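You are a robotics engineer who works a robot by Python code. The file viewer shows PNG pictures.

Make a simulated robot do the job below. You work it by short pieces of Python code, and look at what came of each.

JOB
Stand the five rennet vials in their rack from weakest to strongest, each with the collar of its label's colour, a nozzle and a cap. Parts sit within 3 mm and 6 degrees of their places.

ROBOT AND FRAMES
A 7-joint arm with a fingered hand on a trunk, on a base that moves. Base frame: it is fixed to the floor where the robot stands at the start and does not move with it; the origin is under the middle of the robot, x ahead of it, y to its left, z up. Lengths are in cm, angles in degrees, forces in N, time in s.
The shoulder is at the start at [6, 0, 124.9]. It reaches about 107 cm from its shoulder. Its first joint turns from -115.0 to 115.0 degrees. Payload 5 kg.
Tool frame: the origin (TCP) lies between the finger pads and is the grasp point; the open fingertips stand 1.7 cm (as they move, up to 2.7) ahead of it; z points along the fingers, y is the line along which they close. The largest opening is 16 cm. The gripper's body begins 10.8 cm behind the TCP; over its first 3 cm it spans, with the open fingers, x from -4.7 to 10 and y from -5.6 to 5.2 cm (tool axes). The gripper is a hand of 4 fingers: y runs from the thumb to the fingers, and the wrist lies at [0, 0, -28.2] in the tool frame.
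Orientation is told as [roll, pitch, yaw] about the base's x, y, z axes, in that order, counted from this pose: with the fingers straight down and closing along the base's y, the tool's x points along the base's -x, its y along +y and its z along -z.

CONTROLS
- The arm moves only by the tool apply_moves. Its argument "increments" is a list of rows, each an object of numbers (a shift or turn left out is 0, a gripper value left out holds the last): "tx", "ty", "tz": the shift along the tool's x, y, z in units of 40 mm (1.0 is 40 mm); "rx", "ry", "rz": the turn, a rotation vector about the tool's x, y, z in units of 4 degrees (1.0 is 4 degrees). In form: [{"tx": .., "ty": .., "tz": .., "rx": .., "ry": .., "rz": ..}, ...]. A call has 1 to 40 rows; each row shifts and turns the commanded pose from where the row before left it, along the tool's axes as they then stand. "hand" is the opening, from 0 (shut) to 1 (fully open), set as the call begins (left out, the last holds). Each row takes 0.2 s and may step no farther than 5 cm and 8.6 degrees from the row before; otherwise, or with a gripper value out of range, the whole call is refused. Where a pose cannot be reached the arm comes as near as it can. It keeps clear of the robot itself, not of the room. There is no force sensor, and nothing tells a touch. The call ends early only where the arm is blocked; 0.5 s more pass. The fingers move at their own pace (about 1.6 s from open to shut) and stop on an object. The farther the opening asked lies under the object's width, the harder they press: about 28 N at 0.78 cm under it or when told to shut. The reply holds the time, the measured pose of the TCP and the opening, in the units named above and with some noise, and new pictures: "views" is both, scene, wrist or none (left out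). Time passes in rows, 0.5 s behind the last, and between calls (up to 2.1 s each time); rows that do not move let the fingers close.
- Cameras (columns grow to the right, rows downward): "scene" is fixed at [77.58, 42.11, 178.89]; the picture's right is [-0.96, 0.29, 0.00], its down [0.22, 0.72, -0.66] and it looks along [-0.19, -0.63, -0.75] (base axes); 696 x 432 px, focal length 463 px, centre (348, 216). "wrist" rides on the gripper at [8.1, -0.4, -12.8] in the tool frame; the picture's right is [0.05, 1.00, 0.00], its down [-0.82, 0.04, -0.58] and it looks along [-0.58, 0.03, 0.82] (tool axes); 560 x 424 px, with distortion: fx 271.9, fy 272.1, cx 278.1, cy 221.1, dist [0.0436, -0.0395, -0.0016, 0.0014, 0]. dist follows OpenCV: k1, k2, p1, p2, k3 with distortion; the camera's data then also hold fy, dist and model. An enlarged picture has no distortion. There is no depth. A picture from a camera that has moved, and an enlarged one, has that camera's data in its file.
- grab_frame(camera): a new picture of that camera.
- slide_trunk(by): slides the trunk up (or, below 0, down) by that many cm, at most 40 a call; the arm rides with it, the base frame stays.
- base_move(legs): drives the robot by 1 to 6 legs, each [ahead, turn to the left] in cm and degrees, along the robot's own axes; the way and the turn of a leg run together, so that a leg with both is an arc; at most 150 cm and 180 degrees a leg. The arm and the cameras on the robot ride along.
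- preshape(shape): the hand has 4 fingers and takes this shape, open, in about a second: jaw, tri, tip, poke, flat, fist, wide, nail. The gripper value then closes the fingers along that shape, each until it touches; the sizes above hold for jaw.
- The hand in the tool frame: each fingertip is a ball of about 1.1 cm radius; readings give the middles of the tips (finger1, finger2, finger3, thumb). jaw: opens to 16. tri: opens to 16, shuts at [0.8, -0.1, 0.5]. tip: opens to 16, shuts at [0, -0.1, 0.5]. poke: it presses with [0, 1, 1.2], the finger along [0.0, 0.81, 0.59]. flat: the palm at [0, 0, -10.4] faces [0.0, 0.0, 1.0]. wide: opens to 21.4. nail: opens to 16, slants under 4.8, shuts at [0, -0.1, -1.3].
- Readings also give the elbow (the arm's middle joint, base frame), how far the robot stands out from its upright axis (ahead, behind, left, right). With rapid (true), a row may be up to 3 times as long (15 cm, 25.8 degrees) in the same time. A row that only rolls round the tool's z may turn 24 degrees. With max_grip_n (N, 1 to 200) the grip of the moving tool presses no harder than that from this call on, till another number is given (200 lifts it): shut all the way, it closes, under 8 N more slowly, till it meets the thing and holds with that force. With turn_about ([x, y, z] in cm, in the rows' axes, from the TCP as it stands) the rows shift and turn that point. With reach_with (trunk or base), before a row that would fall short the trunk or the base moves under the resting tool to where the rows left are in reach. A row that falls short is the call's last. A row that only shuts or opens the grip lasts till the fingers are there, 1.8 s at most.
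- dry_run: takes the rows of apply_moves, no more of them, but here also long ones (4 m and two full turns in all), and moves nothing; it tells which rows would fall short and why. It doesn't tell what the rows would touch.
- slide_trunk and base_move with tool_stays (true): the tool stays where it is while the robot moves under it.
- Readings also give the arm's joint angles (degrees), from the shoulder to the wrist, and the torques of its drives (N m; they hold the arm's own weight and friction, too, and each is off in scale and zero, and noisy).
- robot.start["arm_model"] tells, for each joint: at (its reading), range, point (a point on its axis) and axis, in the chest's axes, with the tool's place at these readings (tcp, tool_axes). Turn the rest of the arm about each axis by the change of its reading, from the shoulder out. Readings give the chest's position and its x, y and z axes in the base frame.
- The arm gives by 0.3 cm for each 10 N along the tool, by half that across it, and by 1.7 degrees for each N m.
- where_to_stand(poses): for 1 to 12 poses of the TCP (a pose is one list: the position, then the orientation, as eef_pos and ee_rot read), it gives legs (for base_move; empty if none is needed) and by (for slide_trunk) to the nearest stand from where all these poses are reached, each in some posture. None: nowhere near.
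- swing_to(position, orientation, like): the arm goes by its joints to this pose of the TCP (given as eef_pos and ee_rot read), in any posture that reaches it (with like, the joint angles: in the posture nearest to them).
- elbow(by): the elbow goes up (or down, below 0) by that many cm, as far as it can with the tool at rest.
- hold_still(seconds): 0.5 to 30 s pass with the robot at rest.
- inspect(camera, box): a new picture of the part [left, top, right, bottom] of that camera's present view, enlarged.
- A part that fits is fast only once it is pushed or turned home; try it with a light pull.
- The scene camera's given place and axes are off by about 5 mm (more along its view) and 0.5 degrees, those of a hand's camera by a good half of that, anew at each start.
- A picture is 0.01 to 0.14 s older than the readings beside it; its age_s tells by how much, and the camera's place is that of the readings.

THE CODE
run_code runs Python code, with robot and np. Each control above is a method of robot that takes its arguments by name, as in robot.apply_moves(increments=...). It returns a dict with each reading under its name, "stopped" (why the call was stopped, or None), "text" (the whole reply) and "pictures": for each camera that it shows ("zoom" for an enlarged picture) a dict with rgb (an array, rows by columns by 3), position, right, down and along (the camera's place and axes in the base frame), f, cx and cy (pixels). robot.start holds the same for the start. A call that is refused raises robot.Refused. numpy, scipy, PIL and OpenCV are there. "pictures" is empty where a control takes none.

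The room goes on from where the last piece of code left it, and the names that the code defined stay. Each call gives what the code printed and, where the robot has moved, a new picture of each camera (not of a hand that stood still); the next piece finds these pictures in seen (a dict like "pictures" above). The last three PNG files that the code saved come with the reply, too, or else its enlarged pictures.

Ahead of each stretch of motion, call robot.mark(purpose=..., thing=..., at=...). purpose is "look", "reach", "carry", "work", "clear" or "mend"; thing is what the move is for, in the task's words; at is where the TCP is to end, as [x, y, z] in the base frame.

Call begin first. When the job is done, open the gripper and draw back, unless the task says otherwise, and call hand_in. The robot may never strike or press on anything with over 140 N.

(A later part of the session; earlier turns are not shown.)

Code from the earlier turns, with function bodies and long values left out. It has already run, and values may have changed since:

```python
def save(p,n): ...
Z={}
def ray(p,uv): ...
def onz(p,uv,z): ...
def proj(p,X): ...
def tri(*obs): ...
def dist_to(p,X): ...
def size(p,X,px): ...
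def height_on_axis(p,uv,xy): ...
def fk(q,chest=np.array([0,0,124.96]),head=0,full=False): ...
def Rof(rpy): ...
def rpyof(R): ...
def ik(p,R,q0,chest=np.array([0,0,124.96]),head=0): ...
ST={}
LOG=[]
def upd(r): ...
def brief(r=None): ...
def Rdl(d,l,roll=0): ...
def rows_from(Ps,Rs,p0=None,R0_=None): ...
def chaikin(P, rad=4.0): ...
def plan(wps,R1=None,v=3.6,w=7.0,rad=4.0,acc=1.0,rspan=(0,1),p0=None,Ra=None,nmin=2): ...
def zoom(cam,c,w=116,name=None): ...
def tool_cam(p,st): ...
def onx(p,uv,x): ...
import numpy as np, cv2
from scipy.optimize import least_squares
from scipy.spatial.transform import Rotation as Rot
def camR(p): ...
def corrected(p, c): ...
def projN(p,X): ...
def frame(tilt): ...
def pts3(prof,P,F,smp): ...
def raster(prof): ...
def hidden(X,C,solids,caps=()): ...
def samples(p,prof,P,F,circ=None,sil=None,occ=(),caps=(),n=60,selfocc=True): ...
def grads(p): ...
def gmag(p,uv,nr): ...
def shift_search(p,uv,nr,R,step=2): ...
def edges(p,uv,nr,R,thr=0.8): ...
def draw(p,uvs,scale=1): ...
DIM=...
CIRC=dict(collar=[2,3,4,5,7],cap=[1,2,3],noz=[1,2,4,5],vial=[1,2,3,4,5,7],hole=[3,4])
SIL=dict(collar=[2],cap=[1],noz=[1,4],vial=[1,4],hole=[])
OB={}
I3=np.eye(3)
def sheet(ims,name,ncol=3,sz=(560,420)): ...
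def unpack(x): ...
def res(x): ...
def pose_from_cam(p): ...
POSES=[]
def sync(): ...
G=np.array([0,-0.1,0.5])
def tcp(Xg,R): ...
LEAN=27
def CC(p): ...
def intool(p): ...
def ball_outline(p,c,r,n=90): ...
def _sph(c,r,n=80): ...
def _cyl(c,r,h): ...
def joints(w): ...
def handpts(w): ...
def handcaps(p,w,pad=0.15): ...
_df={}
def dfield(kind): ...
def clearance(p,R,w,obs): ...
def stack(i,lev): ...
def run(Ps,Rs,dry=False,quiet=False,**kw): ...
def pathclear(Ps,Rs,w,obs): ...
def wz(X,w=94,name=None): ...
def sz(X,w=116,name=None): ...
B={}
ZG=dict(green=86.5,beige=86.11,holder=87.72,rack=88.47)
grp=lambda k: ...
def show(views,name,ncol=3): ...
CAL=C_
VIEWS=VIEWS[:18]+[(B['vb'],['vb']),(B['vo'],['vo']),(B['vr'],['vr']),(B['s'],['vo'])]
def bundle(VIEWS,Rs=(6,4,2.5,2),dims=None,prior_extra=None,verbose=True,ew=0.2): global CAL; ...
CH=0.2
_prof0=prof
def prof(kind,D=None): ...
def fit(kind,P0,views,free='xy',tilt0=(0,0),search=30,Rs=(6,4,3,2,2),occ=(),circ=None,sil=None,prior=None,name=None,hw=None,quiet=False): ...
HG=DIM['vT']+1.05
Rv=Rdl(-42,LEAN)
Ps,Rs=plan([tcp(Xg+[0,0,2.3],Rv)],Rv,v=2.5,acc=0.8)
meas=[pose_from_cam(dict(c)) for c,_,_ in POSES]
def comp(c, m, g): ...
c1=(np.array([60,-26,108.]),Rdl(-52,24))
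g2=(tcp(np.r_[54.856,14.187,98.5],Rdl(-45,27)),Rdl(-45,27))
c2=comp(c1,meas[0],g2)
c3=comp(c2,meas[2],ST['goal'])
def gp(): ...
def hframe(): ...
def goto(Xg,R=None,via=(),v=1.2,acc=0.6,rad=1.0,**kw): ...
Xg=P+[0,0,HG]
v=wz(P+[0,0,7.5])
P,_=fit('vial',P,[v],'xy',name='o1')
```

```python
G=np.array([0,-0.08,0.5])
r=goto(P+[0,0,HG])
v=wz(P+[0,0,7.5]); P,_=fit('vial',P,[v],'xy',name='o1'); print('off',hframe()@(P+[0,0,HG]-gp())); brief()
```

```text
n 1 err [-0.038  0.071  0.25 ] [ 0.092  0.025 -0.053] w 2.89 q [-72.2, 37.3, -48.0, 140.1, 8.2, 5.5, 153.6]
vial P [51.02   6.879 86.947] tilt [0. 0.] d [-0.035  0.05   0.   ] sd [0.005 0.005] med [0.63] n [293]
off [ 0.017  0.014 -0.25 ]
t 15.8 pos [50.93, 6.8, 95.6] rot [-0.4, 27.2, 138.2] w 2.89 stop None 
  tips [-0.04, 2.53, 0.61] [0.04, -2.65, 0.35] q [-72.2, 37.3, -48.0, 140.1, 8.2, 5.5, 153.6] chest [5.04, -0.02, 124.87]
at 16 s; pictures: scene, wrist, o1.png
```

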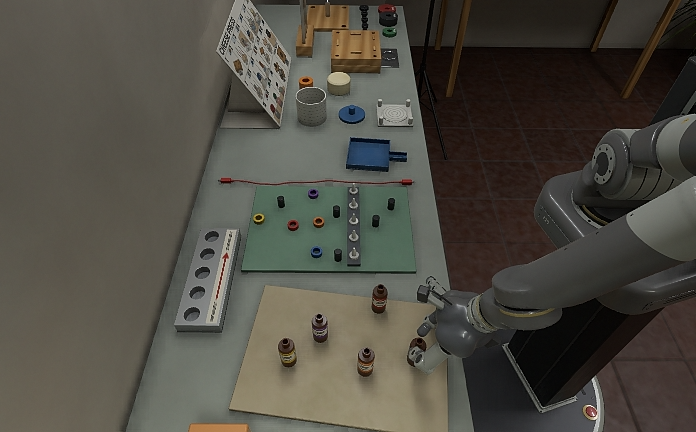

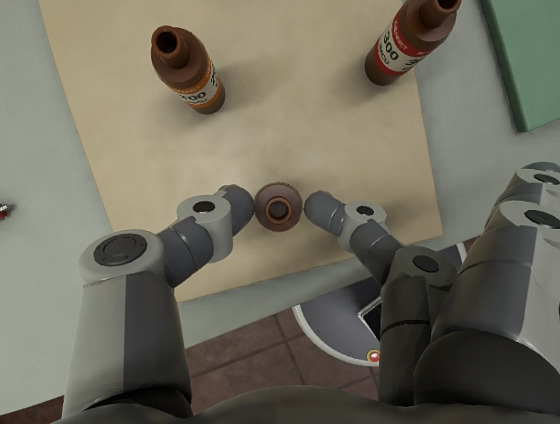

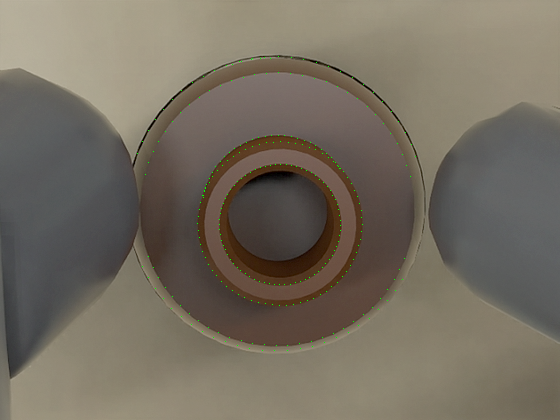

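```python
P2,_=fit('vial',P,[v],'xyz',search=0); off=hframe()@(P2+[0,0,HG]-gp()); print('off',off)
dz=float(np.clip(off[2],-0.2,0.0))
rows=rows_from([ST['p']+[0,0,dz]],[ST['R']])+[{}]*4
r=upd(robot.apply_moves(increments=rows,hand=0.0,max_grip_n=10)); sync(); brief()
v=wz(P+[0,0,7.5]); P2,t2=fit('vial',P,[v],'xyzab',name='o1'); print('off',hframe()@(P2+frame(t2)@[0,0,HG]-gp()))
```

```text
vial P [51.028  6.874 87.073] tilt [0. 0.] d [ 0.008 -0.006  0.126] sd [0.005 0.004 0.045] med [0.25] n [290]
off [ 0.027  0.012 -0.123]
t 17.3 pos [50.85, 6.86, 95.38] rot [-0.4, 27.2, 138.0] w 1.92 stop None 
  tips [0.03, 1.56, 0.49] [-0.01, -2.09, 0.33] q [-72.1, 37.5, -47.8, 140.0, 8.3, 5.4, 153.7] chest [5.04, -0.02, 124.87]
vial P [51.042  6.848 87.152] tilt [-0.024  0.091] d [ 0.022 -0.031  0.205] sd [0.044 0.047 0.052 0.338 0.316] med [0.27] n [240]
off [ 0.008 -0.146  0.005]
at 17 s; pictures: scene, wrist, o1.png
```

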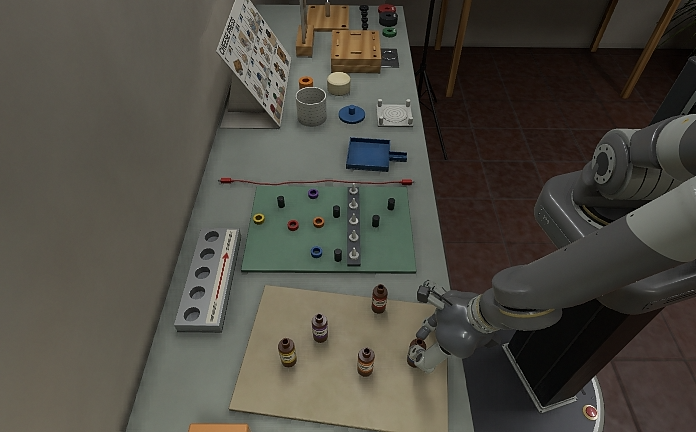

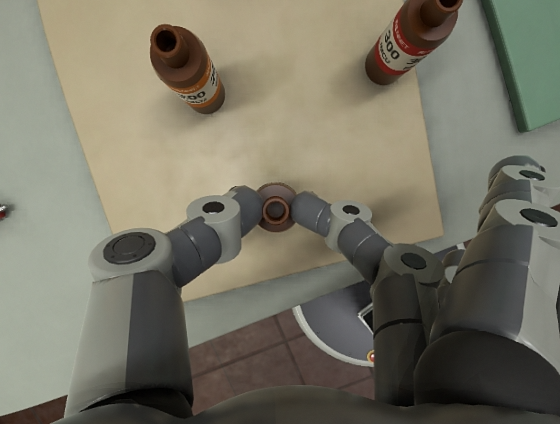

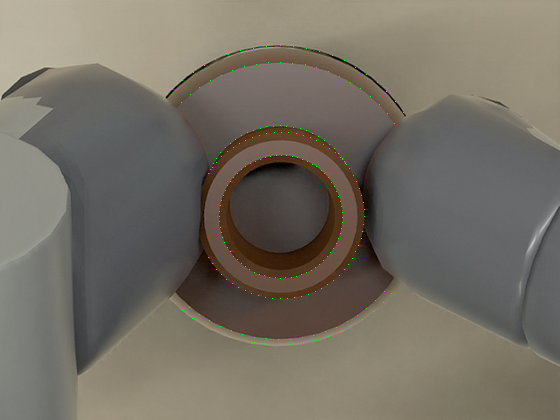

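```python
print(ST['r']['fingertips'])
def held_set(P,t):
    ST['hP']=ST['R'].T@(P-ST['p']); ST['hF']=ST['R'].T@frame(t)
def held_pose(p=None,R=None):
    p=ST['p'] if p is None else p; R=ST['R'] if R is None else R
    a=R@ST['hF'][:,2]; return p+R@ST['hP'],np.degrees([-np.arcsin(a[1]),np.arcsin(a[0])])
def tcp_for(Pfoot,R): return np.array(Pfoot,float)-R@ST['hP']
held_set(P2,t2)
Rh=Rdl(-45,LEAN); h=OB['h1'][1]; print(h)
p0=ST['p']; pe=tcp_for(h+[0,0,1.3],Rh)
dirn=(pe-p0)*[1,1,0]; dirn/=np.linalg.norm(dirn)
Ps,Rs=plan([p0+[0,0,11.5]+dirn*1.0,pe*[1,1,0]+[0,0,p0[2]+11.5]-dirn*4,pe+[0,0,2],pe],Rh,v=3.4,acc=0.8,rad=6)
run(Ps,Rs,dry=True)
for p,R in zip(Ps,Rs):
    f=p+R@ST['hP']; m=min((np.hypot(*(f-OB[k][1])[:2]),k) for k in('vo','vp','vy','vr'))
    print(f.round(1),round(m[0],1),m[1],end=' | ')
```

```text
[[3.04, 11.35, -0.61], [0.03, 1.56, 0.49], [-2.96, 11.39, -0.52], [-0.01, -2.09, 0.33]]
[ 93.603 -16.32   88.666]
23 every row is in reach
[51.1  6.8 87.7] 10.4 vo | [51.2  6.8 89. ] 10.3 vo | [51.3  6.7 91. ] 10.1 vo | [51.6  6.5 93.8] 9.8 vo | [52.7  5.9 96.7] 8.7 vo | [55.1  4.6 98.4] 6.4 vo | [57.9  3.1 98.7] 4.4 vo | [60.8  1.5 98.7] 4.3 vo | [63.6 -0.  98.7] 6.0 vp | [66.5 -1.5 98.7] 3.0 vp | [69.3 -3.1 98.7] 1.5 vp | [72.1 -4.6 98.7] 4.1 vp | [75.  -6.2 98.7] 5.5 vy | [77.8 -7.7 98.7] 7.3 vy | [80.7 -9.3 98.7] 9.9 vy | [ 83.5 -10.8  98.7] 12.8 vy | [ 86.3 -12.4  98.6] 15.8 vy | [ 89.1 -13.9  97.9] 18.8 vy | [ 91.4 -15.1  96. ] 21.3 vy | [ 92.7 -15.8  93.6] 22.7 vy | [ 93.4 -16.2  91.8] 23.6 vy | [ 93.6 -16.3  90.5] 23.7 vy | [ 93.6 -16.3  90. ] 23.7 vy |
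at 17 s; pictures: scene, wrist
```

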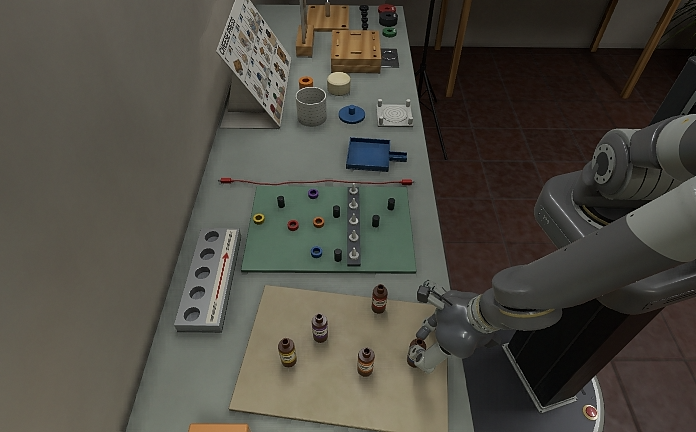

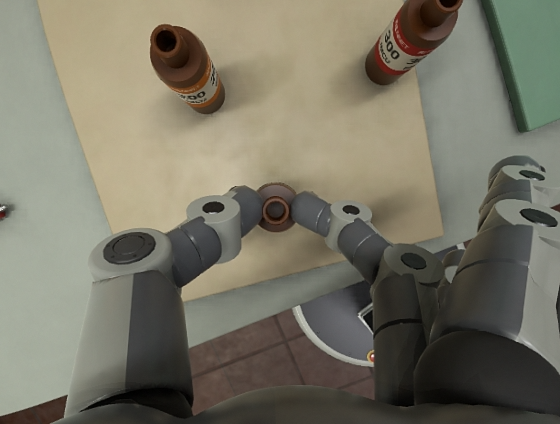

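```python
for l in LOG: print(l['width'],l['fingertips'])
robot.mark(purpose='carry',thing='blue rennet vial (160) to the weakest hole of the rack',at=tcp_for(h-[0,0,DIM['hD']],Rh).tolist())
r=goto(gp()+[0,0,2.5],v=1.5,acc=0.7)
Pp,tp_=held_pose(); v=wz(Pp+[0,0,7.5]); s_=sz(Pp+[0,0,4]); P2,t2=fit('vial',Pp,[v],'xyzab',tilt0=tp_); im=ST['ims']
P3,t3=fit('vial',P2,[v,s_],'xyzab',tilt0=t2,search=6,name='o1'); brief()
```

```text
15.99 [[3.0, 12.41, -1.5], [0.05, 8.91, 0.6], [-3.02, 12.41, -1.43], [0.04, -9.3, 0.33]]
4.15 [[2.96, 12.2, -1.23], [0.0, 3.09, 0.6], [-2.98, 12.16, -1.27], [0.0, -3.28, 0.4]]
4.15 [[2.96, 12.2, -1.23], [0.0, 3.09, 0.6], [-2.98, 12.16, -1.27], [0.0, -3.28, 0.4]]
4.15 [[2.96, 12.2, -1.23], [0.0, 3.09, 0.6], [-2.98, 12.16, -1.27], [0.0, -3.28, 0.4]]
2.89 [[3.0, 12.24, -1.28], [-0.04, 2.53, 0.61], [-3.06, 12.23, -1.31], [0.04, -2.65, 0.35]]
2.89 [[3.0, 12.24, -1.28], [-0.04, 2.53, 0.61], [-3.06, 12.23, -1.31], [0.04, -2.65, 0.35]]
2.89 [[3.0, 12.24, -1.28], [-0.04, 2.53, 0.61], [-3.06, 12.23, -1.31], [0.04, -2.65, 0.35]]
1.92 [[3.04, 11.35, -0.61], [0.03, 1.56, 0.49], [-2.96, 11.39, -0.52], [-0.01, -2.09, 0.33]]
n 4 err [ 0.056  0.113 -0.21 ] [ 0.05  -0.023  0.013] w 1.35 q [-77.1, 35.2, -53.8, 140.4, 11.4, 9.6, 147.1]
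vial P [51.319  7.268 89.198] tilt [ 2.711 -1.748] d [ 0.218  0.3   -0.244] sd [0.037 0.075 0.073 0.525 0.268] med [0.34] n [169]
vial P [51.415  7.598 89.208] tilt [ 4.978 -2.416] d [0.097 0.329 0.01 ] sd [0.027 0.047 0.056 0.341 0.19 ] med [0.37 0.93] n [175, 110]
t 18.6 pos [50.75, 6.96, 97.8] rot [-0.4, 27.1, 138.0] w 1.35 stop None 
  tips [-0.02, 1.46, 0.61] [-0.02, -1.84, 0.29] q [-77.1, 35.2, -53.8, 140.4, 11.4, 9.6, 147.1] chest [5.05, 0.02, 124.94]
at 19 s; pictures: scene, wrist, o1.png
```

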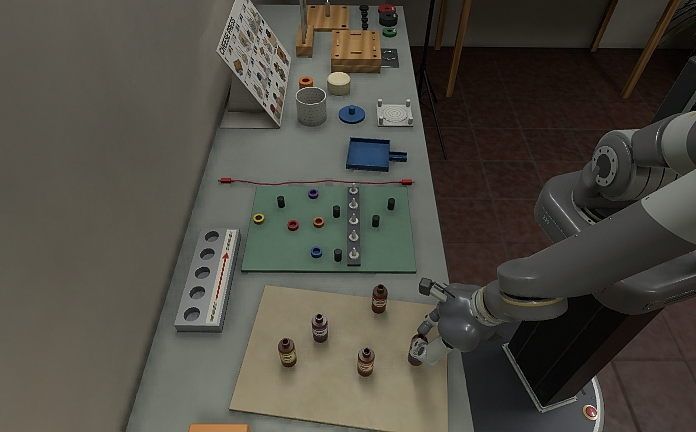

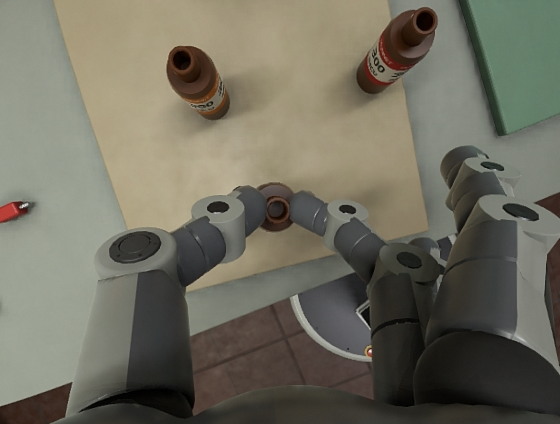

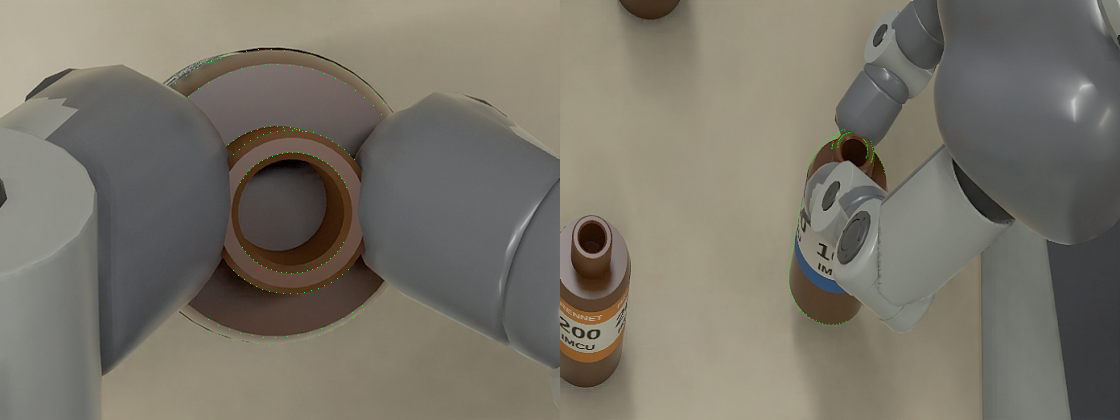

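```python
print(ST['r']['fingertips'])
def joints(w,spare=None):
    a=w/2; A_=np.array
    F=[[(A_([0,a+1.0,.6]),1.12),(A_([0,a+2.55,-1.25]),1.0),(A_([0,5.8-.45*(2.07-a),-5.08]),1.3),(A_([0,4.2,-10.4]),1.3)],
       [(A_([0,-a-1.3,.4]),1.25),(A_([0,-a-2.35,-1.55]),1.3),(A_([0,-6.7+.5*(2.07-a),-4.9]),1.6),(A_([0,-4.2,-10.4]),1.5)]]
    sp=SPARE[0] if spare is None else spare
    dy,dz=sp[0]-12.2,sp[1]+1.25
    for x in(3,-3): F.append([(A_([x,12.2+dy,-1.25+dz]),1.15),(A_([x,9.9+.7*dy,-3.0+.6*dz]),1.0),(A_([x,7.4+.35*dy,-6.0+.2*dz]),1.3),(A_([x,4.2,-10.4]),1.3)])
    return F
SPARE=[ST['r']['fingertips'][0][1:]]
# add the floor of the neck's bore to the model: it shows the tilt well
DIM.setdefault('vB',1.6); DIM.setdefault('vb2',0.55)
def prof(kind,D=None):
    D=D or DIM; a=_prof0(kind,D)
    if kind=='vial':
        a=np.vstack([a[:1],[[a[1,0]-CH,0],[a[1,0],CH]],a[2:8],[[D['vb2'],D['vH']-0.04],[D['vb2'],D['vH']-D['vB']],[0,D['vH']-D['vB']]]])
    return a
vv=VIEWS[-1][0]; pc=CC(vv); best=[]
for vB in np.arange(1.0,3.0,0.05):
    for vb2 in (0.53,0.55,0.57):
        D={**DIM,'vB':vB,'vb2':vb2}; sc=0
        for pv,PP in ((vv,np.array([51.039,6.884,87.013])),(B['vo'],OB['vo'][1])):
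            pc=CC(pv); s,uv,nr=samples(pc,prof('vial',D),PP,I3,[10],[],n=72); sc+=gmag(pc,uv,nr).mean() if len(s) else 0
        best.append((round(sc,2),round(vB,2),vb2))
print(sorted(best)[::-1][:6])
```

```text
[[2.98, 9.54, 0.36], [-0.02, 1.46, 0.61], [-2.97, 9.49, 0.5], [-0.02, -1.84, 0.29]]
[(np.float64(15.37), np.float64(2.5), 0.55), (np.float64(13.3), np.float64(2.5), 0.57), (np.float64(12.19), np.float64(1.55), 0.53), (np.float64(11.77), np.float64(2.55), 0.57), (np.float64(11.72), np.float64(1.6), 0.53), (np.float64(11.72), np.float64(1.5), 0.53)]
at 19 s; pictures: none, as the robot has not moved
```

```python
DIM.update(vB=2.5,vb2=0.55); CIRC['vial']=[2,3,4,5,6,8,10]
Pa,ta=fit('vial',np.array([51.039,6.884,87.013]),[vv],'xyzab',search=0); i1=ST['ims'][0]
P2,t2=fit('vial',P3,[v],'xyzab',tilt0=t3,search=0); i2=ST['ims'][0]
P3,t3=fit('vial',P2,[v,s_],'xyzab',tilt0=t2,search=0)
sheet([i1,i2,ST['ims'][1]],'o1')
a=ST['R'].T@frame(t2)[:,2]; print('axis in tool',a,np.degrees(np.arcsin(a[1])),np.degrees(np.arctan2(a[0],-a[2])))
```

```text
vial P [51.015  6.871 87.021] tilt [-0.091  0.173] d [-0.024 -0.013  0.008] sd [0.038 0.038 0.058 0.284 0.279] med [0.27] n [315]
vial P [51.414  7.482 89.204] tilt [ 4.169 -2.41 ] d [-0.001 -0.116 -0.004] sd [0.026 0.048 0.061 0.35  0.198] med [0.25] n [197]
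vial P [51.413  7.603 89.21 ] tilt [ 5.013 -2.398] d [-0.002  0.121  0.006] sd [0.026 0.043 0.055 0.313 0.183] med [0.42 0.9 ] n [194, 113]
axis in tool [ 0.47   0.079 -0.879] 4.509196534613341 28.129241967863415
at 19 s; pictures: o1.png
```

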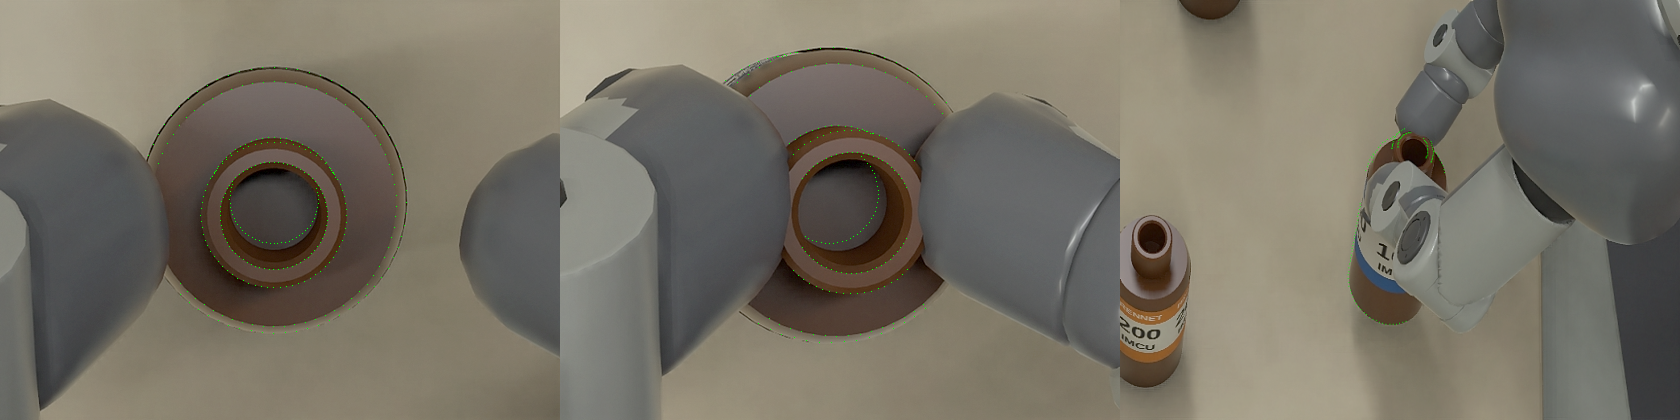

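```python
best=[]
for vB in np.arange(1.3,2.1,0.05):
    for vb2 in np.arange(0.50,0.57,0.01):
        D={**DIM,'vB':vB,'vb2':vb2}; pc=CC(vv); s,uv,nr=samples(pc,prof('vial',D),np.array([51.039,6.884,87.013]),I3,[10],[],n=72)
        best.append((round(float(np.sqrt(gmag(pc,uv,nr)).mean()),3),round(float(vB),2),round(float(vb2),2)))
print(sorted(best)[::-1][:4]); _,DIM['vB'],DIM['vb2']=sorted(best)[-1]
Pa,ta=fit('vial',np.array([51.039,6.884,87.013]),[vv],'xyzab',search=0); i1=ST['ims'][0]
P2,t2=fit('vial',P3,[v],'xyzab',tilt0=t3,search=0); i2=ST['ims'][0]
sheet([i1,i2],'o1',2)
held_set(P2,t2); a=ST['hF'][:,2]; print('axis in tool',a,np.degrees(np.arcsin(a[1])),np.degrees(np.arctan2(a[0],-a[2])))
def upright(d):
    # hand orientation with heading d that holds the gripped part plumb
    R=Rdl(d,LEAN); a=R@ST['hF'][:,2]; ax=np.cross(a,[0,0,1]); n=np.linalg.norm(ax)
    return Rot.from_rotvec(ax/n*np.arcsin(n)).as_matrix()@R
Rh=upright(-45); print(rpyof(Rh))
p0=ST['p']; pe=tcp_for(h+[0,0,1.3],Rh); zt=p0[2]+8.6
Ps,Rs=plan([np.r_[p0[:2],zt]+dirn*1.0,np.r_[pe[:2],zt]-dirn*4,pe+[0,0,2],pe],Rh,v=3.4,acc=0.8,rad=6)
r=run(Ps,Rs); brief(); print(r['fingertips']); SPARE[0]=r['fingertips'][0][1:]
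Pp,tp_=held_pose(); v=wz(Pp+[0,0,7.5]); s_=sz(Pp+[0,0,2],name='o2'); P2,t2=fit('vial',Pp,[v],'xyzab',tilt0=tp_)
w2=wz((OB['h2'][1]+OB['h3'][1])/2,w=170,name='o3')
```

```text
[(3.407, 1.35, 0.51), (3.404, 1.3, 0.51), (3.395, 1.45, 0.52), (3.333, 1.5, 0.52)]
vial P [51.019  6.873 87.024] tilt [-0.077  0.148] d [-0.02  -0.011  0.011] sd [0.038 0.038 0.057 0.287 0.282] med [0.26] n [343]
vial P [51.422  7.496 89.203] tilt [ 4.257 -2.454] d [ 0.009 -0.107 -0.007] sd [0.03  0.051 0.06  0.377 0.229] med [0.33] n [220]
axis in tool [ 0.47   0.08  -0.879] 4.604227695537076 28.15557635233854
[  5.219  28.057 137.414]
n 22 err [-0.016 -0.258  0.195] [-0.344 -0.    -0.074] w 1.41 q [-11.2, 72.3, -40.4, 47.9, 4.9, 56.1, 110.6]
t 23.5 pos [93.43, -16.41, 98.81] rot [5.1, 28.2, 137.3] w 1.41 stop None 
  tips [-0.02, 1.47, 0.47] [0.07, -1.98, 0.45] q [-11.2, 72.3, -40.4, 47.9, 4.9, 56.1, 110.6] chest [5.07, -0.02, 124.86]
[[2.99, 9.72, 0.23], [-0.02, 1.47, 0.47], [-2.98, 9.85, 0.29], [0.07, -1.98, 0.45]]
vial P [ 93.536 -16.636  90.152] tilt [-0.619  0.708] d [-0.051 -0.006 -0.01 ] sd [0.03  0.048 0.059 0.348 0.221] med [0.3] n [233]
at 23 s; pictures: scene, wrist, o1.png, o2.png, o3.png
```

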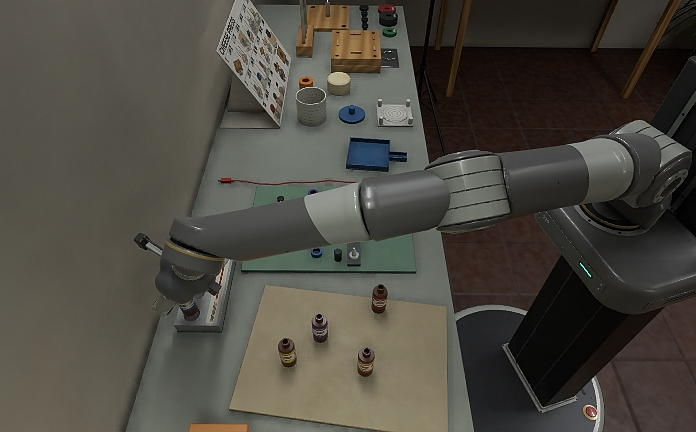

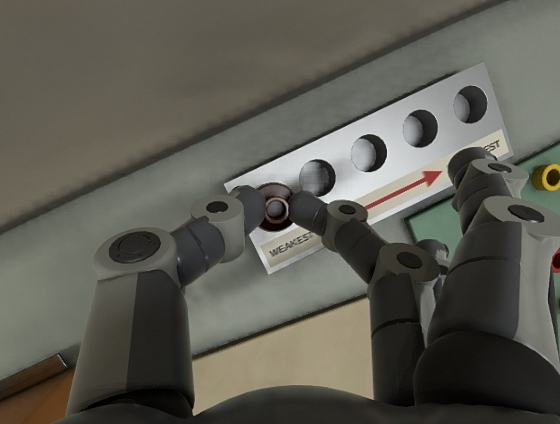

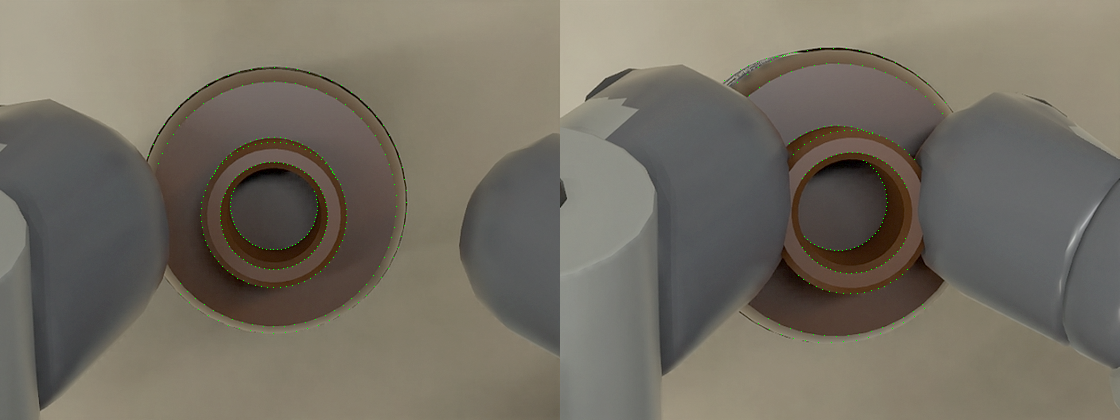

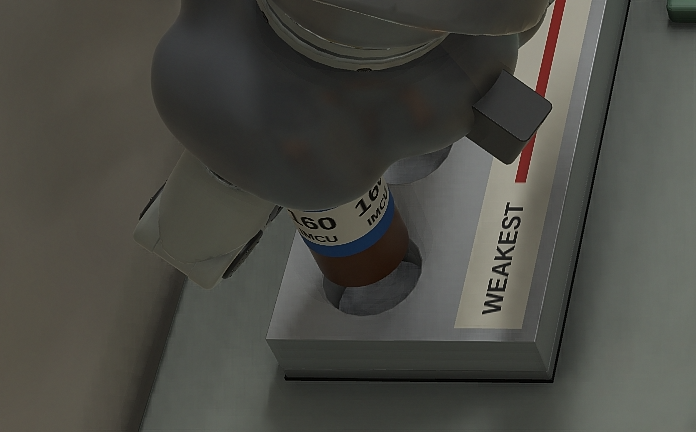

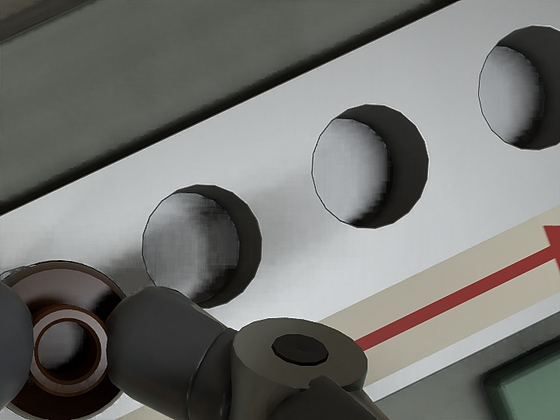

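```python
def pid(p): return tuple(np.round(np.r_[p['position'],p['along']],4))
PN={}
def CC(p):
    c=CAL[p.get('cam','wrist')]
    if p.get('cam','wrist')=='wrist': c=c+PN.get(pid(p),0)
    return corrected(p,c)
PSIG=np.array([.07,.07,.07,.12,.12,.12])
def bundle(VIEWS,Rs=(4,2.5,2),dims=None,ew=0.2,first=None):
    global CAL
    ks=sorted({k for _,kk in VIEWS for k in kk}); dn=list(DIM) if dims is None else dims; gn=list(ZG); m=12+len(gn); m2=m+len(dn); m3=m2+2*len(ks)
    ids=sorted({pid(p) for p,_ in VIEWS if p['cam']=='wrist'})
    def unp(x):
        C=dict(scene=x[:6],wrist=x[6:12]); g=dict(zip(gn,x[12:m])); D={**DIM,**dict(zip(dn,x[m:m2]))}
        xy=x[m2:m3].reshape(-1,2); return C,g,D,{k:np.r_[xy[i],g[grp(k)]] for i,k in enumerate(ks)},dict(zip(ids,x[m3:].reshape(-1,6)))
    cam=lambda p,C,N: corrected(p,C[p['cam']]+(N[pid(p)] if p['cam']=='wrist' else 0))
    x=np.r_[CAL['scene'],CAL['wrist'],[ZG[g] for g in gn],[DIM[d] for d in dn],np.array([OB[k][1][:2] for k in ks]).ravel(),np.ravel([PN.get(i,np.zeros(6)) for i in ids])]; xd=x[m:m2].copy(); xg=x[12:m].copy()
    for it,Rr in enumerate(Rs):
        C,g,D,P,N=unp(x); E=[]
        for p,kk in VIEWS:
            grads(p); pc=cam(p,C,N); cp=handcaps(p,p['hw']) if 'hw' in p else ()
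            for k in kk:
                kind=OB[k][0]; s,uv,nr=samples(pc,prof(kind,D),P[k],I3,CIRC[kind],SIL[kind],caps=cp,n=40)
                if len(s)<5: continue
                if it==0 and first is not None and any(p is q for q in first): uv=uv+shift_search(pc,uv,nr,24,2)
                e,ok,w=edges(pc,uv,nr,Rr); E.append((p,k,s[ok],e[ok],nr[ok],w[ok]))
        def f(x):
            C,g,D,P,N=unp(x); PR={kd:prof(kd,D) for kd in CIRC}; out=[]; cc={}
            for p,k,s,e,nr,w in E:
                if id(p) not in cc: cc[id(p)]=cam(p,C,N)
                r=((projN(cc[id(p)],pts3(PR[OB[k][0]],P[k],I3,s))-e)*nr).sum(1)
                out.append(r/(1+(r/0.7)**2)**0.25*w*ew)
            return np.r_[np.concatenate(out),C['scene']/[.5,.5,1,.4,.4,.4],C['wrist']/[.3,.3,.3,.25,.25,.25],(x[m:m2]-xd)/0.3,(x[12:m]-xg)/3,(x[m3:].reshape(-1,6)/PSIG).ravel()]
        s=least_squares(f,x,max_nfev=8); x=s.x
    print(len(s.fun),(np.median(np.abs(s.fun))/ew).round(3))
    C,g,D,P,N=unp(x); CAL=C; ZG.update(g); DIM.update(D); PN.update(N)
    for k in ks: OB[k][1]=P[k]
    print(CAL,{k:round(float(v),3) for k,v in g.items()},{k:round(float(v),3) for k,v in D.items()})
    print('sd',np.sqrt(np.diag(np.linalg.inv(s.jac.T@s.jac)))[:m]); print(np.array(list(N.values())))
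ra=wz((OB['h2'][1]+OB['h3'][1])/2,w=115); rb=wz((OB['h4'][1]+OB['h5'][1])/2,w=115); ra['hw']=rb['hw']=1.4
VIEWS+=[(ra,['h2','h3']),(rb,['h4','h5'])]
bundle(VIEWS,first=[ra,rb],Rs=(4,4,2.5,2),dims=[d for d in DIM if d not in('vB','vb2')])
Hs=np.array([OB['h%d'%i][1] for i in range(1,6)]); print(Hs,np.diff(Hs,axis=0),np.linalg.norm(np.diff(Hs,axis=0),axis=1))
P2,t2=fit('vial',P2,[v],'xyzab',tilt0=t2,search=10)
def band(kind='vial'): return dict(circ=[2],sil=[2])
P3,t3=fit('vial',P2,[v,s_],'xyzab',tilt0=t2,search=0)
print('foot-hole',P2-OB['h1'][1],P3-OB['h1'][1])
show([(ra,['h2','h3']),(rb,['h4','h5']),(s_,['h1'])],'o1'); sheet(ST['ims'],'o2',2,sz=(696,432))
```

```text
8561 0.297
{'scene': array([ 0.266,  0.018,  0.876,  0.13 ,  0.564, -0.11 ]), 'wrist': array([-0.06 , -0.317, -0.277,  0.207, -0.022,  0.27 ])} {'green': 86.972, 'beige': 86.994, 'holder': 88.079, 'rack': 88.704} {'cR': 1.397, 'cr': 0.878, 'cH': 1.253, 'kR': 0.913, 'kH': 3.084, 'fR': 1.146, 'fH': 0.746, 'nB': 0.581, 'nT': 0.215, 'nH': 2.484, 'vR': 1.623, 'vS': 6.34, 'vr': 1.449, 'vT': 6.955, 'vN': 0.798, 'vH': 8.459, 'vh': 0.586, 'hR': 1.746, 'hD': 2.184, 'vB': 1.35, 'vb2': 0.51}
sd [0.196 0.219 0.284 0.077 0.084 0.083 0.116 0.145 0.245 0.076 0.085 0.108 0.266 0.267 0.266 0.264]
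[[ 0.005 -0.011 -0.002 -0.003  0.017 -0.043]
 [ 0.001  0.001  0.002  0.009  0.009  0.007]
 [ 0.05  -0.009  0.001  0.01   0.038  0.002]
 [-0.007 -0.005 -0.03   0.022  0.002  0.029]
 [-0.005 -0.002 -0.022  0.033  0.021  0.079]
 [-0.046  0.009  0.036 -0.023 -0.092 -0.012]]
[[ 93.619 -16.33   88.704]
 [ 91.965 -21.482  88.704]
 [ 90.321 -26.643  88.704]
 [ 88.681 -31.797  88.704]
 [ 87.037 -36.961  88.704]] [[-1.655 -5.152  0.   ]
 [-1.644 -5.161  0.   ]
 [-1.639 -5.155  0.   ]
 [-1.644 -5.164  0.   ]] [5.411 5.416 5.409 5.419]
vial P [ 93.572 -16.529  90.133] tilt [-0.485  0.679] d [ 0.036  0.106 -0.019] sd [0.033 0.049 0.06  0.353 0.241] med [0.26] n [226]
vial P [ 93.574 -16.514  90.11 ] tilt [-0.369  0.64 ] d [ 0.002  0.015 -0.023] sd [0.021 0.035 0.049 0.251 0.164] med [0.27 0.57] n [226, 75]
foot-hole [-0.047 -0.199  1.428] [-0.045 -0.184  1.405]
at 23 s; pictures: o1.png, o2.png
```

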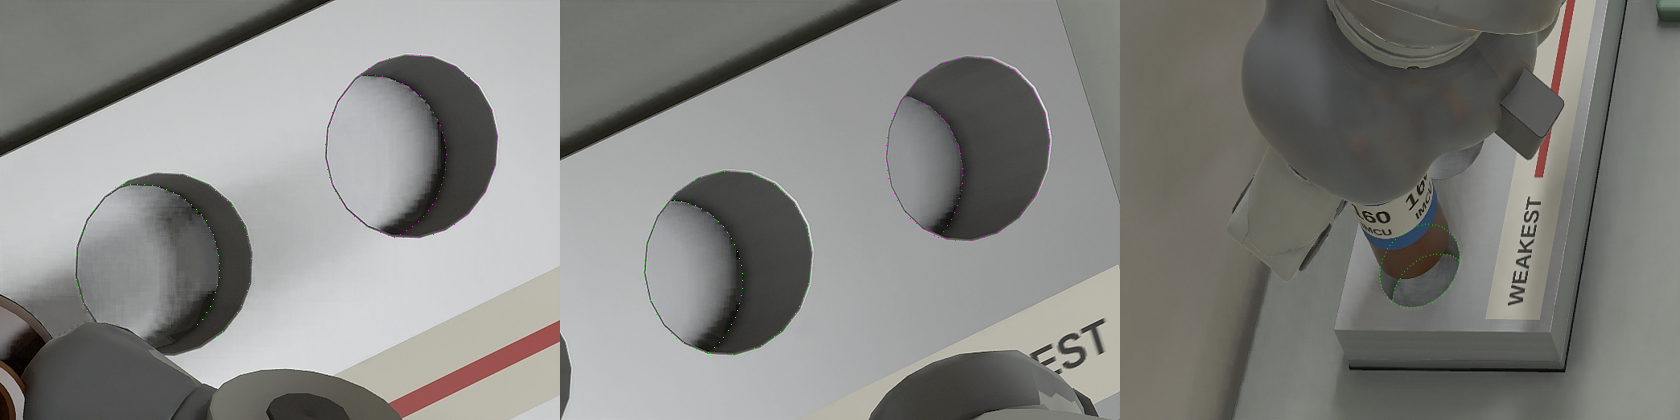

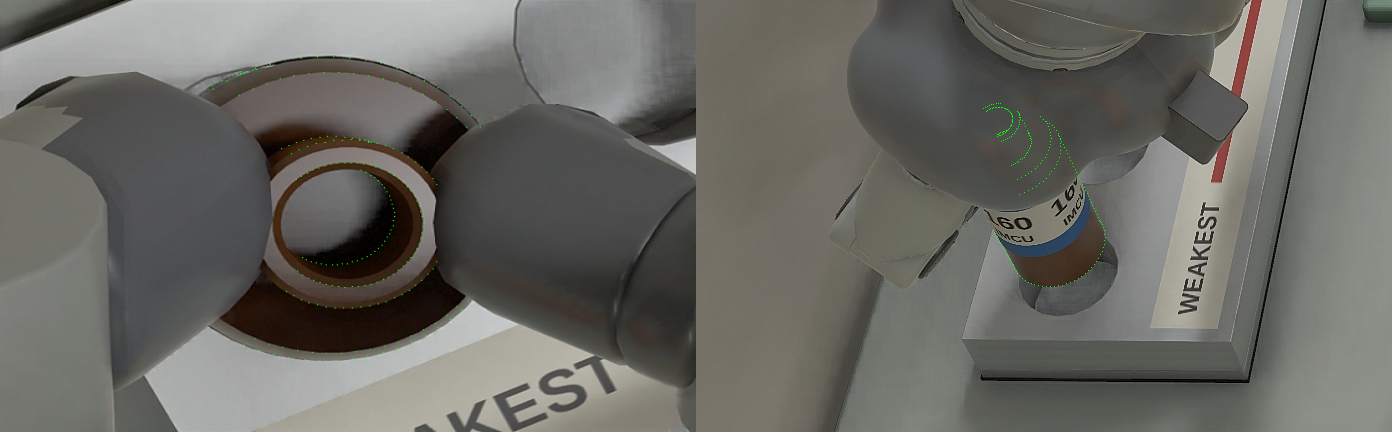

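```python
_hc=handcaps
def handcaps(p,w,pad=0.15):
    C=_hc(p,w,pad)
    return C
def palmcaps():
    return [(ST['p']+ST['R']@np.array([0,0,-13.5]),ST['p']+ST['R']@np.array([0,0,-14.]),6.8),(ST['p']+ST['R']@np.array([0,0,-14.]),ST['p']+ST['R']@np.array([0,0,-30.]),5.0)]
src_fit=None
def fit(kind,P0,views,free='xy',tilt0=(0,0),search=30,Rs=(6,4,3,2,2),occ=(),circ=None,sil=None,prior=None,name=None,hw=None,quiet=False):
    pr=prof(kind); x=np.r_[P0,tilt0].astype(float); x00=x.copy(); idx=['xyzab'.index(c) for c in free]
    circ=CIRC[kind] if circ is None else circ; sil=SIL[kind] if sil is None else sil
    hw=ST['r']['width'] if hw is None else hw
    PC=[]
    for p in views:
        grads(p); PC.append((CC(p),handcaps(p,p.get('hw',hw)) if p['cam']=='wrist' else handcaps(ST['w'],hw,0.3)+palmcaps()))
    sig=np.array(prior if prior is not None else [3,3,1,10,10])
    for it,Rr in enumerate(Rs):
        E=[]
        for pc,cp in PC:
            s,uv,nr=samples(pc,pr,x[:3],frame(x[3:]),circ,sil,occ=occ,caps=cp,n=72)
            if len(s)<6: continue
            if it==0 and search:
                uv=uv+shift_search(pc,uv,nr,search if pc['cam']=='wrist' else min(search,8),2); uv=uv+shift_search(pc,uv,nr,2,1)
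            e,ok,w=edges(pc,uv,nr,Rr); E.append((pc,s[ok],e[ok],nr[ok],w[ok]))
        if not E: raise RuntimeError('part not in view')
        def f(y,raw=False):
            xx=x.copy(); xx[idx]=y; F=frame(xx[3:]); out=[]
            for pc,s,e,nr,w in E:
                r=((projN(pc,pts3(pr,xx[:3],F,s))-e)*nr).sum(1); out.append(r if raw else r/(1+(r/0.8)**2)**0.25*w*0.25)
            return out if raw else np.r_[np.concatenate(out),((xx-x00)/sig)[idx]]
        so=least_squares(f,x[idx],max_nfev=25); x[idx]=so.x
    rr=f(x[idx],True); sd=np.sqrt(np.diag(np.linalg.inv(so.jac.T@so.jac)))
    ST['fit']=dict(med=[float(np.median(np.abs(r))) for r in rr],inl=[float((np.abs(r)<1).mean()) for r in rr],n=[len(r) for r in rr])
    if not quiet: print(kind,'P',x[:3],'tilt',x[3:].round(1),'d',(x-x00)[:3],'sd',sd.round(2),'med',np.round(ST['fit']['med'],2),'n',ST['fit']['n'])
    ST['ims']=[draw(pc,[samples(pc,pr,x[:3],frame(x[3:]),circ,sil,occ=occ,caps=cp,n=72)[1]]) for pc,cp in PC]
    if name: sheet(list(ST['ims']),name,len(PC))
    return x[:3].copy(),x[3:].copy()
def register(items,quiet=False,search=20):
    """fix the wrist camera's pose noise from things whose places are known; items: (view, key)"""
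    i=pid(items[0][0]); c=PN.get(i,np.zeros(6)).copy(); hw=ST['r']['width']
    for it,Rr in enumerate((5,3,2)):
        E=[]
        for p,k in items:
            grads(p); pc=corrected(p,CAL['wrist']+c); kind,P=OB[k][:2]; pr=prof(kind)
            s,uv,nr=samples(pc,pr,P,I3,CIRC[kind],SIL[kind],caps=handcaps(p,hw),occ=ST.get('occ',()),n=60)
            if len(s)<10: continue
            if it==0: uv=uv+shift_search(pc,uv,nr,search,2)
            e,ok,w=edges(pc,uv,nr,Rr); E.append((p,pts3(pr,P,I3,s[ok]),e[ok],nr[ok],w[ok]))
        def f(c):
            out=[]
            for p,X,e,nr,w in E:
                r=((projN(corrected(p,CAL['wrist']+c),X)-e)*nr).sum(1); out.append(r/(1+(r/0.8)**2)**0.25*w*0.25)
            return np.r_[np.concatenate(out),c/PSIG]
        so=least_squares(f,c); c=so.x
    PN[i]=c
    if not quiet: print('reg',c,'med',(np.median(np.abs(so.fun))/0.25).round(2))
def move_part(P,t,targets,plumb=1.0,v=1.0,acc=0.5,rad=0.5,rspan=(0,0.35),**kw):
    """move the held part's foot from P (tilt t) through the targets, standing it plumb on the way"""
    held_set(P,t); a=frame(t)[:,2]; ax=np.cross(a,[0,0,1]); R1=Rot.from_rotvec(ax*plumb).as_matrix()@ST['R']
    Fs,Rs=plan(targets,R1,v=v,acc=acc,rad=rad,p0=np.array(P),rspan=rspan,nmin=1)
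    return run(np.array([f-R@ST['hP'] for f,R in zip(Fs,Rs)]),Rs,**kw)
h=OB['h1'][1]; zf=h[2]-DIM['hD']
r=move_part(P3,t3,[h+[0,0,0.5],np.r_[h[:2],zf+0.05]],v=0.9,acc=0.45)
def look_vial(hs,name='o1',scene=True):
    Pp,tp_=held_pose(); ST['occ']=[(prof('vial'),Pp,frame(tp_))]
    register([(wz(OB[k][1],w=94),k) for k in hs]); ST['occ']=()
    v=wz(Pp+[0,0,7.5]); P2,t2=fit('vial',Pp,[v],'xyzab',tilt0=tp_)
    if scene:
        s_=sz(Pp+[0,0,2]); occ=[(prof('hole'),OB[k][1],I3) for k in('h1','h2','h3','h4','h5')]
        P2,t2=fit('vial',P2,[v,s_],'xyzab',tilt0=t2,search=0,occ=occ,name=name)
    return P2,t2
P3,t3=look_vial(['h2','h3','h4']); print('foot-floor',P3-np.r_[h[:2],zf]); brief()
```

```text
n 6 err [-0.044  0.114  0.166] [-0.05  -0.096  0.05 ] w 1.16 q [-11.2, 74.7, -39.8, 48.4, 6.5, 52.2, 112.7]
reg [-0.052 -0.054  0.042  0.067 -0.078 -0.005] med 0.48
vial P [ 93.743 -16.201  86.683] tilt [ 0.6 -0.6] d [ 0.153  0.022 -0.054] sd [0.04 0.05 0.07 0.39 0.28] med [0.24] n [198]
vial P [ 93.745 -16.201  86.684] tilt [ 0.7 -0.6] d [0.002 0.001 0.001] sd [0.04 0.05 0.07 0.39 0.28] med [0.25] n [197]
foot-floor [0.126 0.129 0.164]
t 24.9 pos [93.34, -16.17, 95.39] rot [4.7, 28.6, 137.2] w 1.16 stop None 
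  tips [-0.05, 1.4, 0.55] [0.09, -2.0, 0.4] q [-11.2, 74.7, -39.8, 48.4, 6.5, 52.2, 112.7] chest [5.04, -0.01, 124.86]
at 25 s; pictures: scene, wrist, o1.png
```

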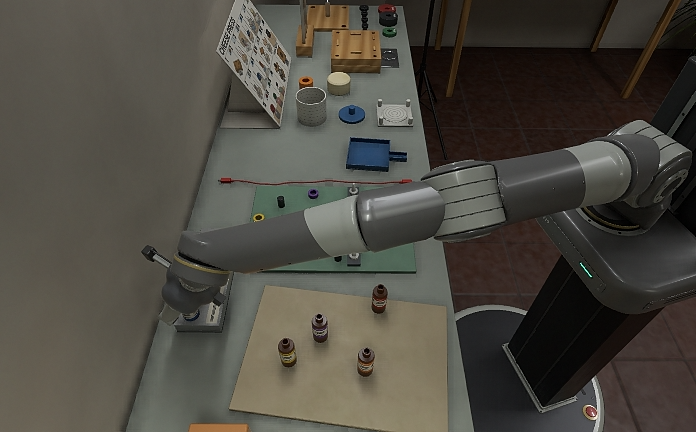

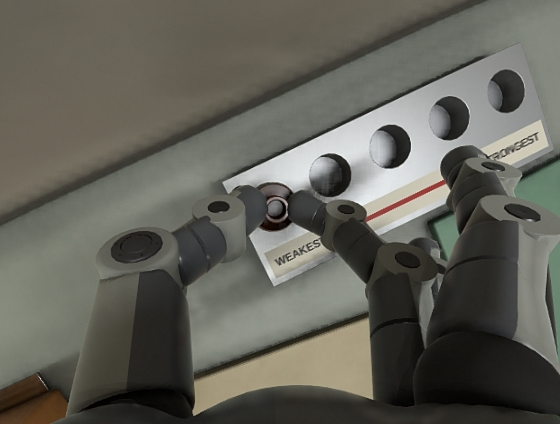

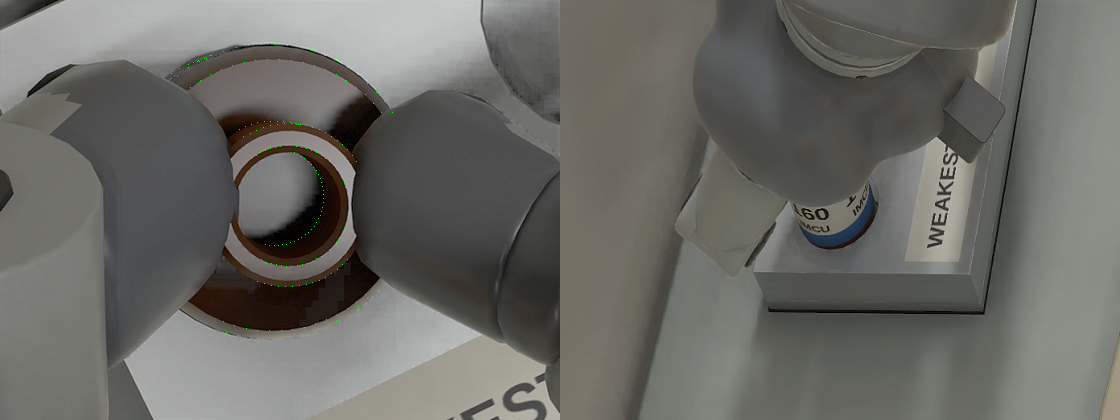

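```python
r=goto(gp()+[-0.08,-0.08,-0.22])
P3,t3=look_vial(['h2','h3','h4'],scene=False); print('foot-floor',P3-np.r_[h[:2],zf])
def Rg(d,roll=4.6,lean=None):
    lean=LEAN if lean is None else lean
    a=np.array([np.sin(np.radians(lean)),np.tan(np.radians(roll)),-np.cos(np.radians(lean))]); a/=np.linalg.norm(a)
    R=Rdl(d,lean); a=R@a; ax=np.cross(a,[0,0,1]); n=np.linalg.norm(ax)
    return R if n<1e-9 else Rot.from_rotvec(ax/n*np.arcsin(n)).as_matrix()@R
OB['vb'][1]=np.r_[h[:2],zf]
CH0=np.array([5.04,0,124.87])
def scan(k,hg,w,ds,roll=4.6,spares=((12.2,-1.25),(9.5,0.4)),lean=None):
    o={a:b for a,b in OB.items() if a!=k}; out=[]
    for d in ds:
        R=Rg(d,roll,lean); p=tcp(OB[k][1]+[0,0,hg],R); c=[]
        for sp in spares: SPARE[0]=sp; c.append(clearance(p,R,w,o))
        q,e=ik(p,R,np.array([-np.degrees(np.arctan2(p[1],p[0]-11)),50,0,90,0,30,100.]),CH0)
        out.append((d,min(c,key=lambda t:t[0]),q.round(0).astype(int).tolist(),round(float(e),1)))
    SPARE[0]=(12.2,-1.25)
    for o_ in out: print(k,o_)
scan('vo',HG,2.9,[-60,-50,-40,-30,-20])
```

```text
n 1 err [0.031 0.116 0.054] [-0.008 -0.195  0.062] w 1.17 q [-11.3, 74.5, -39.7, 49.0, 6.7, 51.5, 112.7]
reg [-0.034 -0.071 -0.022  0.107 -0.005 -0.011] med 0.45
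vial P [ 93.713 -16.235  86.614] tilt [ 0.5 -0.7] d [ 0.142 -0.047  0.042] sd [0.04 0.05 0.06 0.39 0.27] med [0.28] n [200]
foot-floor [0.094 0.095 0.094]
vo (-60, (4.04, 'vr'), [-59, 49, -46, 114, 2, 35, 155], 0.0)
vo (-50, (3.31, 'vr'), [-60, 47, -46, 118, 5, 26, 147], 0.0)
vo (-40, (2.72, 'vr'), [-59, 45, -45, 122, 9, 18, 138], 0.0)
vo (-30, (2.27, 'vr'), [-57, 41, -42, 126, 11, 10, 128], 0.0)
vo (-20, (0.56, 'vr'), [-51, 38, -37, 129, 13, 3, 117], 0.0)
at 26 s; pictures: scene, wrist, 106_zoom.png, 107_zoom.png, 108_zoom.png
```

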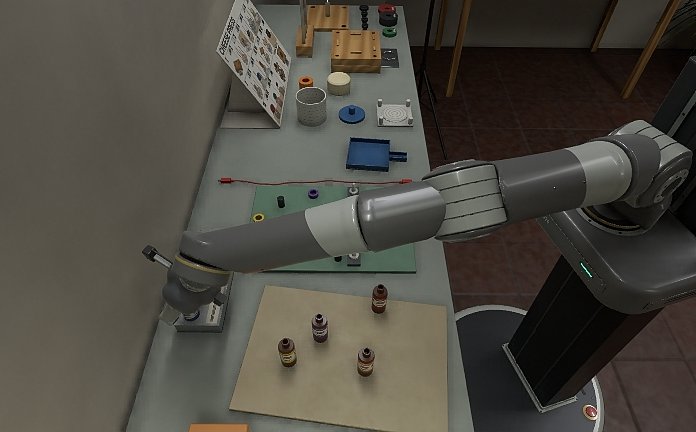

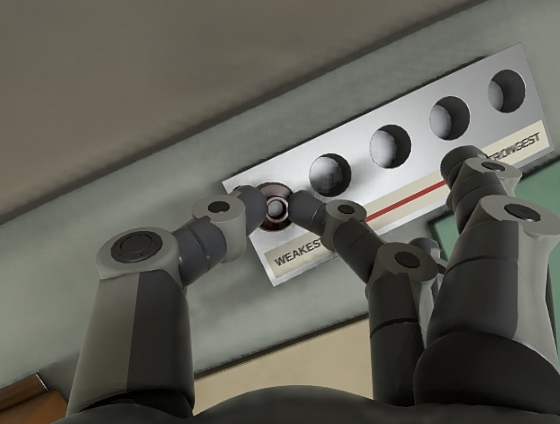

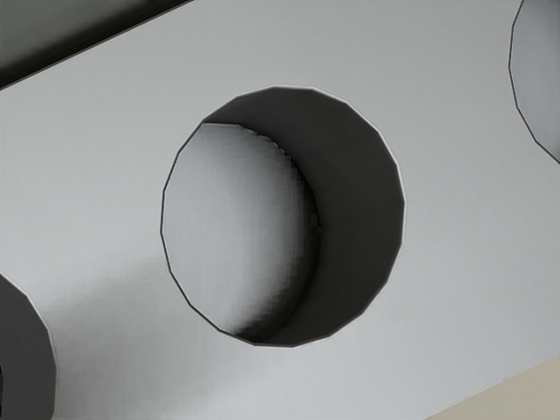

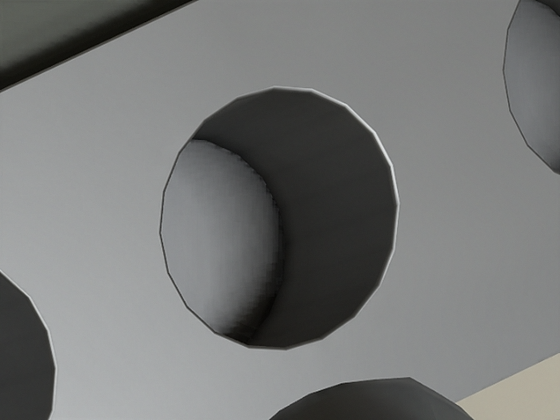

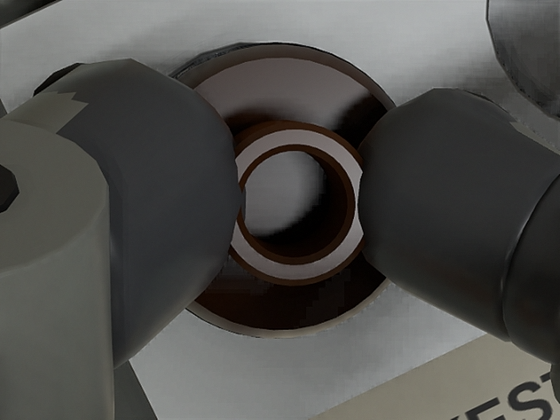

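```python
def release(w,up=2.6,wait=3,thing=''):
    Ps,Rs=plan([ST['p']+[0,0,up]],v=1.6,acc=0.7)
    robot.mark(purpose='clear',thing=thing,at=Ps[-1].tolist())
    Ps=np.r_[[ST['p']]*wait,Ps]; Rs=[ST['R']]*wait+Rs
    return run(Ps,Rs,hand=w/16)
r=release(2.9,wait=4,thing='blue rennet vial (160)'); SPARE[0]=(12.2,-1.25)
register([(wz(OB[k][1],w=94),k) for k in('h2','h3','h4')])
v=wz(OB['vb'][1]+[0,0,7.5]); Pv,tv=fit('vial',OB['vb'][1],[v],'xyz'); print(Pv-np.r_[h[:2],zf]); Pv,tv=fit('vial',OB['vb'][1],[v],'xyzab',name='o1'); brief()
```

```text
n 8 err [-0.075 -0.084 -0.433] [ 0.099  0.249 -0.011] w 3.01 q [-11.7, 72.3, -39.9, 50.1, 6.1, 53.1, 111.5]
reg [ 0.     0.024 -0.017 -0.     0.02   0.054] med 0.46
vial P [ 93.666 -16.253  86.616] tilt [0. 0.] d [0.047 0.077 0.096] sd [0.01 0.   0.06] med [0.26] n [337]
[0.047 0.077 0.096]
vial P [ 93.646 -16.259  86.608] tilt [-0.   0.1] d [0.026 0.071 0.088] sd [0.04 0.04 0.06 0.28 0.27] med [0.25] n [335]
t 28.3 pos [93.14, -16.13, 97.5] rot [4.5, 28.5, 137.0] w 3.01 stop None 
  tips [-0.01, 2.49, 0.62] [-0.04, -2.81, 0.39] q [-11.7, 72.3, -39.9, 50.1, 6.1, 53.1, 111.5] chest [5.09, -0.02, 124.85]
at 28 s; pictures: scene, wrist, o1.png
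```

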